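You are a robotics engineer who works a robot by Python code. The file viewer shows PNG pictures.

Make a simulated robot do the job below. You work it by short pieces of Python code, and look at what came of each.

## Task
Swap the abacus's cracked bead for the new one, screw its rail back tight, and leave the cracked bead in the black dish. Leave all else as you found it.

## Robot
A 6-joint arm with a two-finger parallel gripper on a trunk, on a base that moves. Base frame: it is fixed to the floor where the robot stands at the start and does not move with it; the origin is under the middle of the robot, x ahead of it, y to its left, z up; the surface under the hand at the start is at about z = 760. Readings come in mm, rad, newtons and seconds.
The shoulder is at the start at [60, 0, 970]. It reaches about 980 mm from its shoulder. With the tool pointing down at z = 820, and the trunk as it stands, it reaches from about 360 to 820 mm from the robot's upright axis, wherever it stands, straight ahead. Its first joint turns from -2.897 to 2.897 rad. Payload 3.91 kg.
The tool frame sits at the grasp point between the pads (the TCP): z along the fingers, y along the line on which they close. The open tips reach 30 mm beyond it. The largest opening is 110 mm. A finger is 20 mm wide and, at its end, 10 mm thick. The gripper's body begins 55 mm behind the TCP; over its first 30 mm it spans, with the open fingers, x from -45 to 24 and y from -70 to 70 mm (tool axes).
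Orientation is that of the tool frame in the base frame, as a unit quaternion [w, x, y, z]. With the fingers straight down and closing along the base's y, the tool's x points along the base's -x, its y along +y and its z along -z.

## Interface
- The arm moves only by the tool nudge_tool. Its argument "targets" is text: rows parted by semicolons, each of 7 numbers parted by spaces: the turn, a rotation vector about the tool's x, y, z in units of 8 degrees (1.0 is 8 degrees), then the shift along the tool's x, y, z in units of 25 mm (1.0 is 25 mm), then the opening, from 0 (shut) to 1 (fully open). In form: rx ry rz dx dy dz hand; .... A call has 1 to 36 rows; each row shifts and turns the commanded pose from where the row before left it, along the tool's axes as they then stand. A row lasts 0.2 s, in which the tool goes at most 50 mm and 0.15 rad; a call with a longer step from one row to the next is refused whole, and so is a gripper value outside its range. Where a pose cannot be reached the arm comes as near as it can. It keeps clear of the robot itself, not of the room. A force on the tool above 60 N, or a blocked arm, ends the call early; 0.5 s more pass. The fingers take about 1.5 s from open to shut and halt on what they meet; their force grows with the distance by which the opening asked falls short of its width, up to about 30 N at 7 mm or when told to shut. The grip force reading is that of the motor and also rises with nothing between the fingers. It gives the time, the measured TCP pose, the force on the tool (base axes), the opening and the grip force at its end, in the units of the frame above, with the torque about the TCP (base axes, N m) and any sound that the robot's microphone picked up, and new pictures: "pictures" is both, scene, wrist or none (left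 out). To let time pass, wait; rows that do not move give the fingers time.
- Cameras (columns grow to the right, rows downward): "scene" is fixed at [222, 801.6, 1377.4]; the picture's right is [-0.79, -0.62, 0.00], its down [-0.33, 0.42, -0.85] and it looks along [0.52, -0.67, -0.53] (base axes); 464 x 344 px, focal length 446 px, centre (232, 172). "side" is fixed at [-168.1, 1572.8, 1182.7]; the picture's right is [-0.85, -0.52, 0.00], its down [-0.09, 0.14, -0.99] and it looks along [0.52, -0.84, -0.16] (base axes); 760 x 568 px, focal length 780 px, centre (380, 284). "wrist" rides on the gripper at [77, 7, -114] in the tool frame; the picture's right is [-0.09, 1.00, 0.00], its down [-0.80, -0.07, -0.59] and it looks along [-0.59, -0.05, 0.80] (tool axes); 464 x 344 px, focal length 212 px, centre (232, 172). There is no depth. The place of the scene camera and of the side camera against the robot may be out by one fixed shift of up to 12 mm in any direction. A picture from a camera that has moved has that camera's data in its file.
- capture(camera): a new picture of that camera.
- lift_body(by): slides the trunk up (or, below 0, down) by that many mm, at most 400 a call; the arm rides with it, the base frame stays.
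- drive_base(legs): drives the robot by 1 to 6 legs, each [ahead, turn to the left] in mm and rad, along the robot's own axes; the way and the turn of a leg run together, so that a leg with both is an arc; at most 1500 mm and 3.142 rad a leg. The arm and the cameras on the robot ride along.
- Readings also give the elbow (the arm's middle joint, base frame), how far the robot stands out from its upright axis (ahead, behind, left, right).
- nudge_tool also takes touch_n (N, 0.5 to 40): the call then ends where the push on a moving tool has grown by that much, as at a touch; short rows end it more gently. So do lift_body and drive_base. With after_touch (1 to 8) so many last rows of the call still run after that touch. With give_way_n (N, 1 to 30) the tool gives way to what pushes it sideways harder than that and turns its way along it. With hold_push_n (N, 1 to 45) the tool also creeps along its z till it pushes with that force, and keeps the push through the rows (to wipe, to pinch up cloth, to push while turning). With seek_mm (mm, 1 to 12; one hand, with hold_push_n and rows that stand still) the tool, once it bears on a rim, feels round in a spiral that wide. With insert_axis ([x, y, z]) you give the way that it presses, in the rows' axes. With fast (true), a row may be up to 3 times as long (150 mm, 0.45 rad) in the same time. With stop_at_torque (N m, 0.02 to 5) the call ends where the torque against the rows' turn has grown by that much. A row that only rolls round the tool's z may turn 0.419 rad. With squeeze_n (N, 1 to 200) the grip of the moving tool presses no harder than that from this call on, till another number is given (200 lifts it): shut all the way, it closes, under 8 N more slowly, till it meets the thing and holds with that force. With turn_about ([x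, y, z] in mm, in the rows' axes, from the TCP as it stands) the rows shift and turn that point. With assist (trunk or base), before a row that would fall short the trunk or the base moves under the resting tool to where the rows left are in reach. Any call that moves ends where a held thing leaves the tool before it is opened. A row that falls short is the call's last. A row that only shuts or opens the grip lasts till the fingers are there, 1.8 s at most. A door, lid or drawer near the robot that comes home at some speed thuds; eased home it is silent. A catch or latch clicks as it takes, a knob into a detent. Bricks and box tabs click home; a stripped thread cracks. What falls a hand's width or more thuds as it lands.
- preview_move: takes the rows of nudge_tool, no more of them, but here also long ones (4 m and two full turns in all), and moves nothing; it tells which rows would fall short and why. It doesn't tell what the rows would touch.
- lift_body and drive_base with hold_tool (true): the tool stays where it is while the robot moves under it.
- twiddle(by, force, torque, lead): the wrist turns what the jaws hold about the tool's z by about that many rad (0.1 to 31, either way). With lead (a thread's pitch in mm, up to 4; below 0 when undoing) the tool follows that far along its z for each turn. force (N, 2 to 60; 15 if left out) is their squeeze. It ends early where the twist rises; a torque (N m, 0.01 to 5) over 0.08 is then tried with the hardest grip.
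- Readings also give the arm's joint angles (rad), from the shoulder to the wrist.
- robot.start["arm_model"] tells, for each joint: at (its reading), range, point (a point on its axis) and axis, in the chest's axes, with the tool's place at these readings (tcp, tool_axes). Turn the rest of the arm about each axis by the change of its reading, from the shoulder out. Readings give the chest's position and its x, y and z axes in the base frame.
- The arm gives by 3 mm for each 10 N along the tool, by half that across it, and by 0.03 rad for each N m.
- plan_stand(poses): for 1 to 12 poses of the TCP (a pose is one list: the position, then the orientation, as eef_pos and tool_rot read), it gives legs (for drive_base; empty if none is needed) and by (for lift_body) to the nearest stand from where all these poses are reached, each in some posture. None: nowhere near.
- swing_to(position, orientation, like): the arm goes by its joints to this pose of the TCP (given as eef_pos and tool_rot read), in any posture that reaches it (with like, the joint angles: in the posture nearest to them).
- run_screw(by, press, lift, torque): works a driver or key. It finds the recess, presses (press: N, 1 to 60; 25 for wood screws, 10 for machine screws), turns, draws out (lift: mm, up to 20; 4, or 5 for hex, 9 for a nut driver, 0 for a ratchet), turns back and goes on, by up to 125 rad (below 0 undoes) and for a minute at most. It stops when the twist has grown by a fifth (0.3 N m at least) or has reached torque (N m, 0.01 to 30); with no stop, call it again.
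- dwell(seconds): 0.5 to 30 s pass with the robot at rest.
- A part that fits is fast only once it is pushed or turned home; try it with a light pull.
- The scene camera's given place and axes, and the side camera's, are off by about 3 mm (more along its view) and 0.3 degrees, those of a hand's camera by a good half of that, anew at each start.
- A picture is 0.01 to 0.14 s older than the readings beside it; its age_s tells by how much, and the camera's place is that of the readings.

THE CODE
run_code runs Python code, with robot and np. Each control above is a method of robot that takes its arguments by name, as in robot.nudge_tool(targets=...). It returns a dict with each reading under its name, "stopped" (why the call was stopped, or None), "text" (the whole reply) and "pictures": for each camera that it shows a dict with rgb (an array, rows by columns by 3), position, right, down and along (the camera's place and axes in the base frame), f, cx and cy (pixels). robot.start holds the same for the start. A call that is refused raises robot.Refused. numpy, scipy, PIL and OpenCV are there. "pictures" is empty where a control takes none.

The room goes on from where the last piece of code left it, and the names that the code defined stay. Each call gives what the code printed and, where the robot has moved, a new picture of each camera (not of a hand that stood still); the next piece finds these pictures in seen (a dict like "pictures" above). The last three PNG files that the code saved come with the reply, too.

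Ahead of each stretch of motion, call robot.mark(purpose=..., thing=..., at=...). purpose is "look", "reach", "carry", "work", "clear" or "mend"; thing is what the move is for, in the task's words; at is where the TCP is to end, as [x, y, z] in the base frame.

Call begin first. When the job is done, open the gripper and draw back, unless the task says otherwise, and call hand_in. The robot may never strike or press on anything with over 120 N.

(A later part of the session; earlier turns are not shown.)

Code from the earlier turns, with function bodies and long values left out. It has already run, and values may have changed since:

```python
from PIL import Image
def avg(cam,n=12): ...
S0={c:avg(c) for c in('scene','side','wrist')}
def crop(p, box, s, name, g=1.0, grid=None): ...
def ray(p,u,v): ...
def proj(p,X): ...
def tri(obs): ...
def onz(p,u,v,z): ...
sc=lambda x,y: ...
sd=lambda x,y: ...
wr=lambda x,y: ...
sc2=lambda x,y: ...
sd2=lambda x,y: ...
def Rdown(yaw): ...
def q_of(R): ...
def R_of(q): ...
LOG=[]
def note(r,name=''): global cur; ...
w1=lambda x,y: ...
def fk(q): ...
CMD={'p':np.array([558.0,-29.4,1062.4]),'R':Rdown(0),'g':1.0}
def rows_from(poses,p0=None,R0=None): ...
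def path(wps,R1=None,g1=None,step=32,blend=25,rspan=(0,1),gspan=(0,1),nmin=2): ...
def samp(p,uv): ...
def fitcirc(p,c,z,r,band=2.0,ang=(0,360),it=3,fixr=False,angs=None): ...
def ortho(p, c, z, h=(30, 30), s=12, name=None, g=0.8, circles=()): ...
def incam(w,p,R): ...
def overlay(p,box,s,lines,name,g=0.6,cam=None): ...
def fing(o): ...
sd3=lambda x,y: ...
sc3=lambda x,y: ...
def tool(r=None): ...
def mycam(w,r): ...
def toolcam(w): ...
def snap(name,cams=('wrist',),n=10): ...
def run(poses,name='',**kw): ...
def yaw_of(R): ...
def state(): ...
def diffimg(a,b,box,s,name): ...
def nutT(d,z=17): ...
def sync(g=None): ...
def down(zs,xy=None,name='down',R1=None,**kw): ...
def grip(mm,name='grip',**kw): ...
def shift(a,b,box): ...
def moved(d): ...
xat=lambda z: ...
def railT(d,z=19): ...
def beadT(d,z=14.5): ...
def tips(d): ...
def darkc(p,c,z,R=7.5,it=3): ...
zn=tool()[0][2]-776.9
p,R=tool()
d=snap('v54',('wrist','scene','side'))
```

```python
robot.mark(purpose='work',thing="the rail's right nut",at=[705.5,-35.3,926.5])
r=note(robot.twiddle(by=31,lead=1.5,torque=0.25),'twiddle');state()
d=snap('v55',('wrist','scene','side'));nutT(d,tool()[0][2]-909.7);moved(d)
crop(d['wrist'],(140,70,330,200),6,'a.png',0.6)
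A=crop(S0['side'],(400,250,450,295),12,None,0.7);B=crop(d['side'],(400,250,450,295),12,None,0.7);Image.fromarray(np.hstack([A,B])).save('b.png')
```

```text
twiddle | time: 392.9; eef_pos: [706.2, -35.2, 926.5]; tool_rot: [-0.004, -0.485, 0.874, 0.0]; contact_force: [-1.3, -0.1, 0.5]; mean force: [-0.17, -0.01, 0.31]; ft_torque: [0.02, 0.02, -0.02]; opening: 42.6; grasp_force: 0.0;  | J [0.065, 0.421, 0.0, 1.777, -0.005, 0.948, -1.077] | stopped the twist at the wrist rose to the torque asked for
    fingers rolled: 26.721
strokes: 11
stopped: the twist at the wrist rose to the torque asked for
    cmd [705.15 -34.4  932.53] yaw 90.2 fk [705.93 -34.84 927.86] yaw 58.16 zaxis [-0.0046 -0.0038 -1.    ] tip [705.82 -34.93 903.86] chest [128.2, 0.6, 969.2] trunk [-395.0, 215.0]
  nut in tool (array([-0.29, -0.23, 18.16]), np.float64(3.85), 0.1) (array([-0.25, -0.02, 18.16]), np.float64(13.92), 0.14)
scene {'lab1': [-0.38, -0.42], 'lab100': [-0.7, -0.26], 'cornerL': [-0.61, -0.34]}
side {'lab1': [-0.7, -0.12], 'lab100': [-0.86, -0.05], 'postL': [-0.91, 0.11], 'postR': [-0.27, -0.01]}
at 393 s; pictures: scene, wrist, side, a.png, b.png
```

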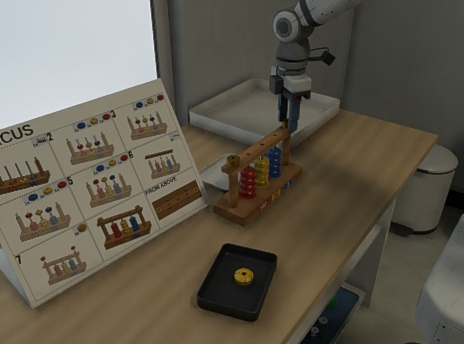

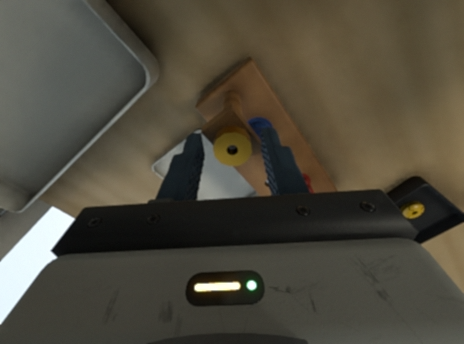

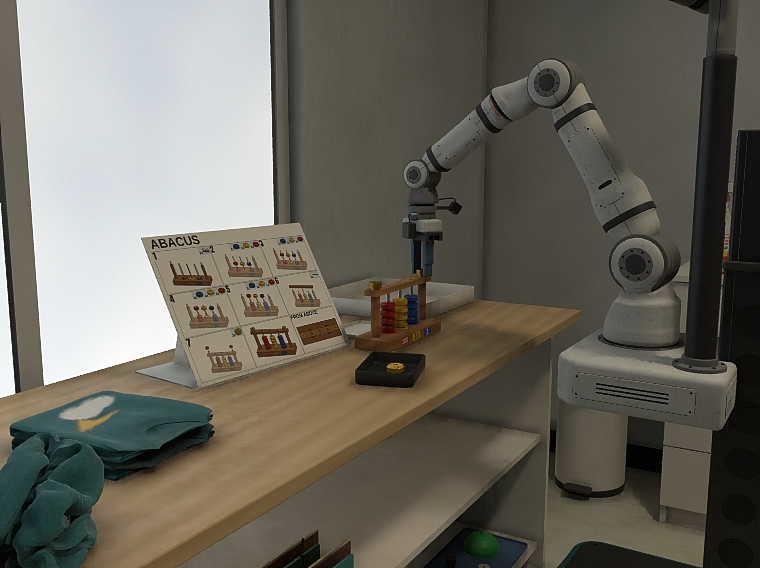

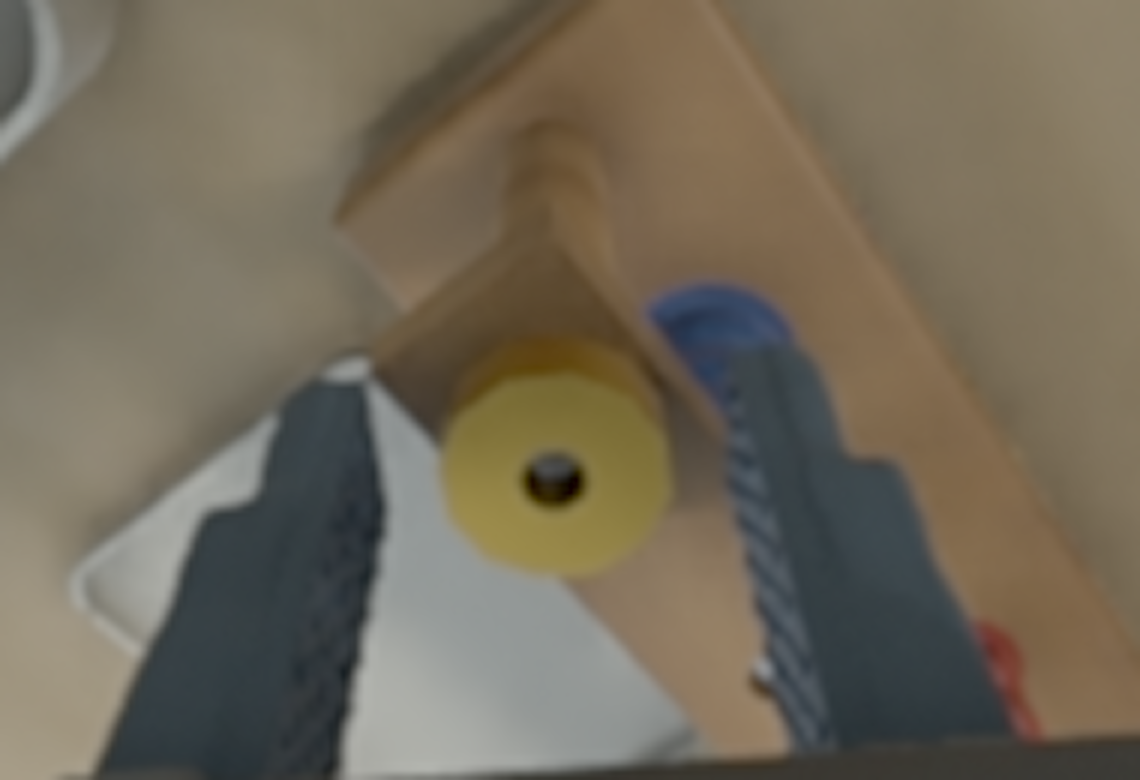

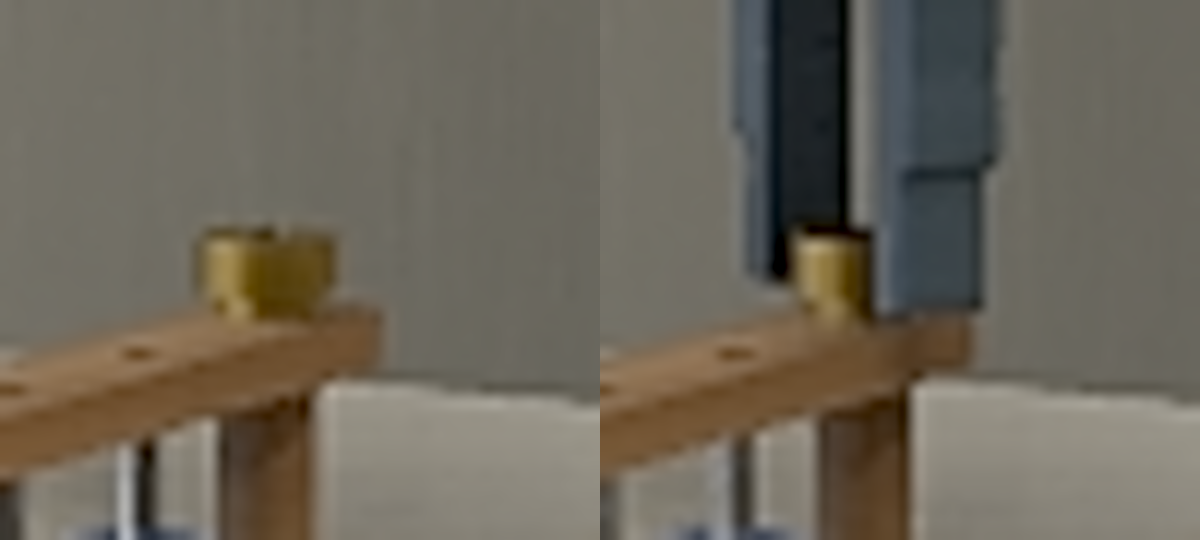

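```python
sync(42.6/110);p0=CMD['p'].copy()
robot.mark(purpose='clear',thing="the abacus",at=[610,-35,1040])
r=run(path([[p0[0],p0[1],1000],[610,-35,1040]],R1=Rdown(58),blend=45,g1=1.0,gspan=(0.15,1)),'clear')
d=snap('v56',('wrist','scene','side'));moved(d)
print('nutL',shift(S0['side'],d['side'],(368,278,385,289)),'nutR',shift(S0['side'],d['side'],(413,265,431,275)))
print('nutL',shift(S0['scene'],d['scene'],(227,155,242,168)),'nutR',shift(S0['scene'],d['scene'],(281,117,295,128)))
print('dish',shift(S0['scene'],d['scene'],(192,290,265,325)),'card',shift(S0['scene'],d['scene'],(100,90,170,200)),'tray',shift(S0['scene'],d['scene'],(185,95,230,140)))
A=crop(S0['side'],(340,255,450,395),6,None,0.7);B=crop(d['side'],(340,255,450,395),6,None,0.7);Image.fromarray(np.hstack([A,B])).save('a.png')
A=crop(S0['scene'],(185,105,320,330),4.5,None,0.7);B=crop(d['scene'],(185,105,320,330),4.5,None,0.7);Image.fromarray(np.hstack([A,B])).save('b.png')
print([ (n,l) for n,r in LOG for l in r['text'].split('\n') if any(w in l.lower() for w in('sound','heard','thud','crack','click'))])
```

```text
clear | time: 394.8; eef_pos: [610.1, -34.7, 1040.9]; tool_rot: [0.0, -0.485, 0.875, 0.002]; contact_force: [0.2, -0.1, 0.4]; ft_torque: [0.01, 0.0, -0.03]; opening: 109.8; grasp_force: 0.0;  | J [0.086, 0.084, 0.0, 1.916, 0.003, 1.145, -1.1] | stopped None
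    cmd [ 610.  -35. 1040.] yaw 58.0 fk [ 609.43  -36.06 1040.56] yaw 58.03 zaxis [-0.0031  0.003  -1.    ] tip [ 609.36  -35.99 1016.56] chest [128.3, 0.6, 969.2] trunk [-395.0, 215.0]
scene {'lab1': [-0.37, -0.45], 'lab100': [-0.71, -0.24], 'cornerL': [-0.62, -0.34]}
side {'lab1': [-0.7, -0.1], 'lab100': [-0.86, -0.06], 'postL': [-0.9, 0.1], 'postR': [-0.26, 0.05]}
nutL [-0.68 -0.05] nutR [-0.45 -0.06]
nutL [-0.84 -0.31] nutR [-0.49 -0.14]
dish [-0. -0.] card [0. 0.] tray [-0.05  0.19]
[]
at 395 s; pictures: scene, wrist, side, a.png, b.png
```

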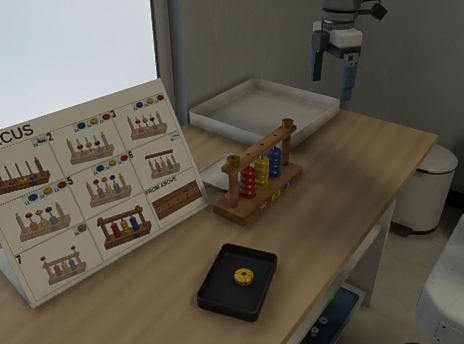

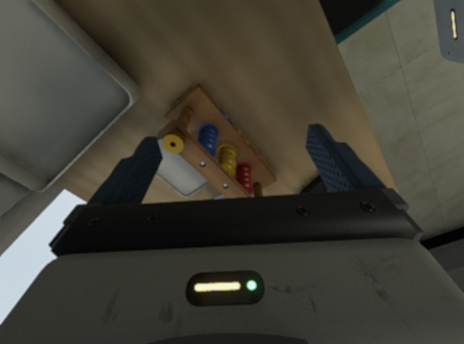

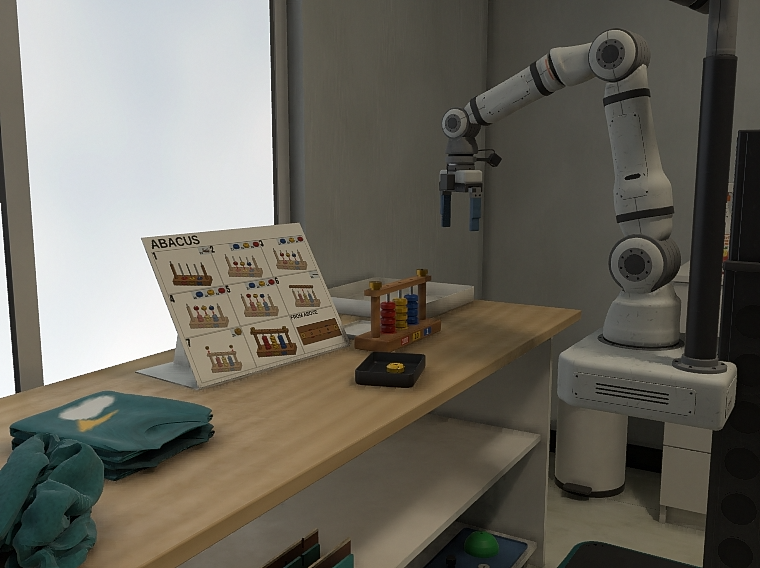

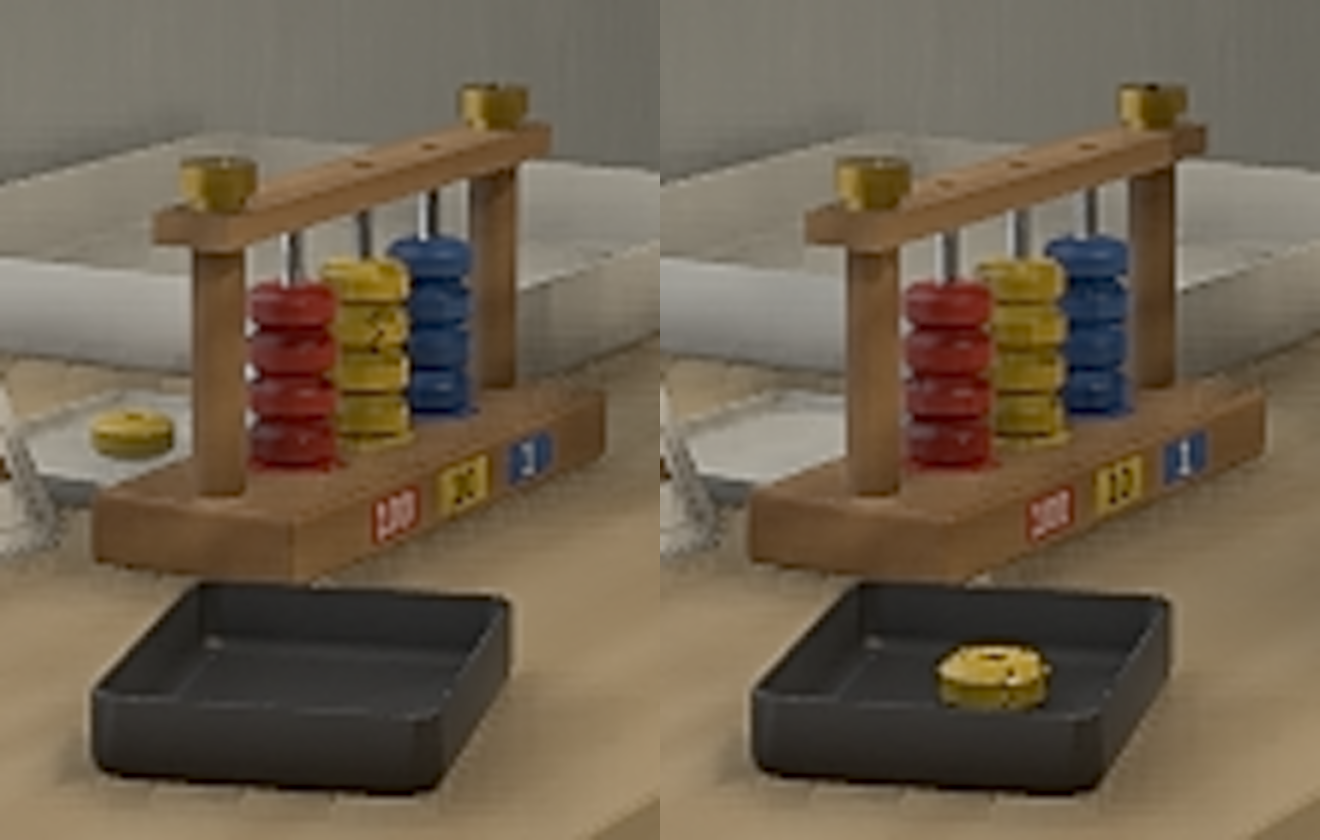

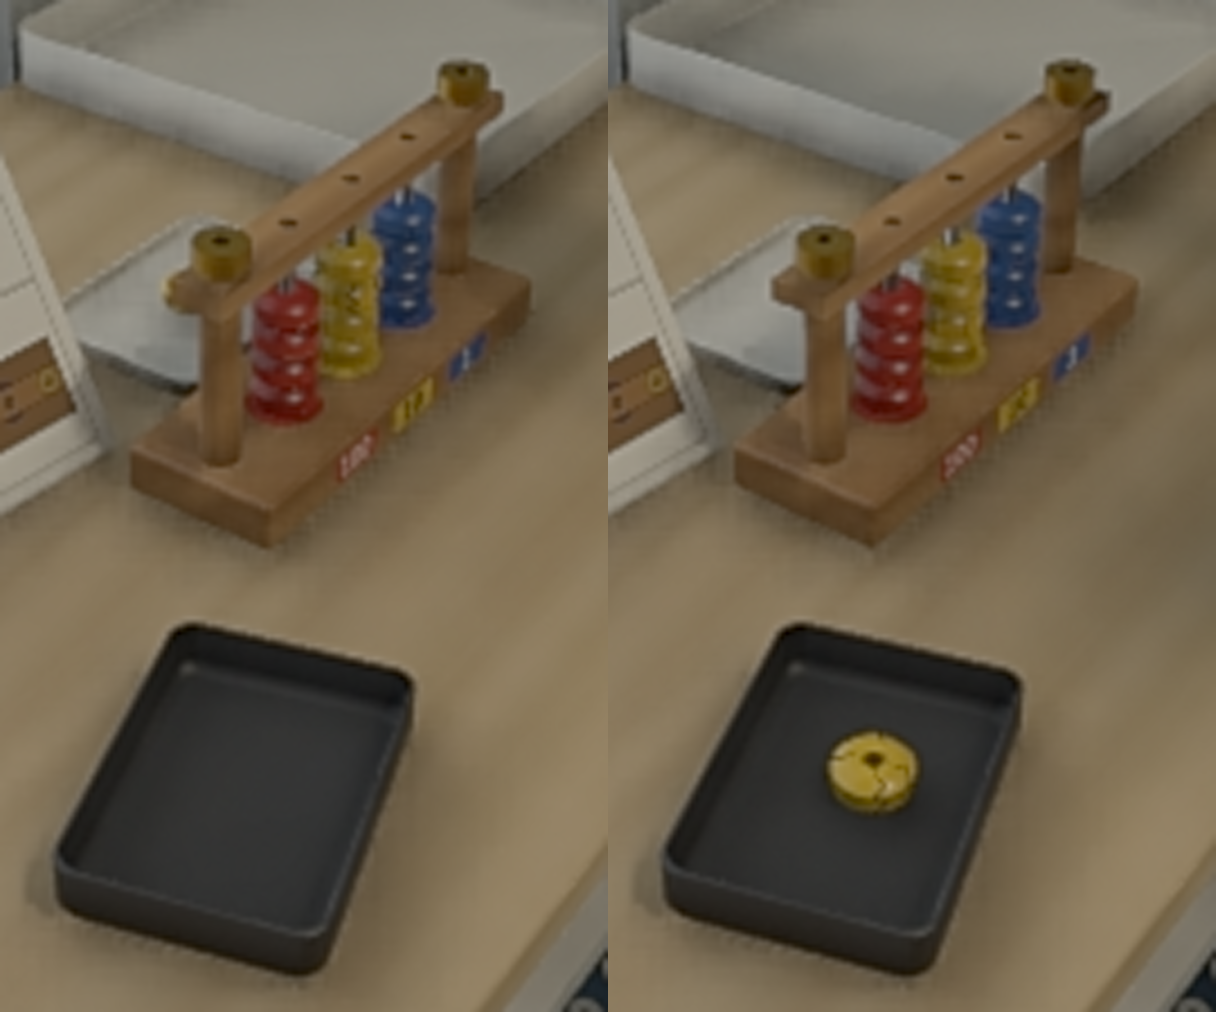

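Request:
hand_in()

```text
Handed in.
```

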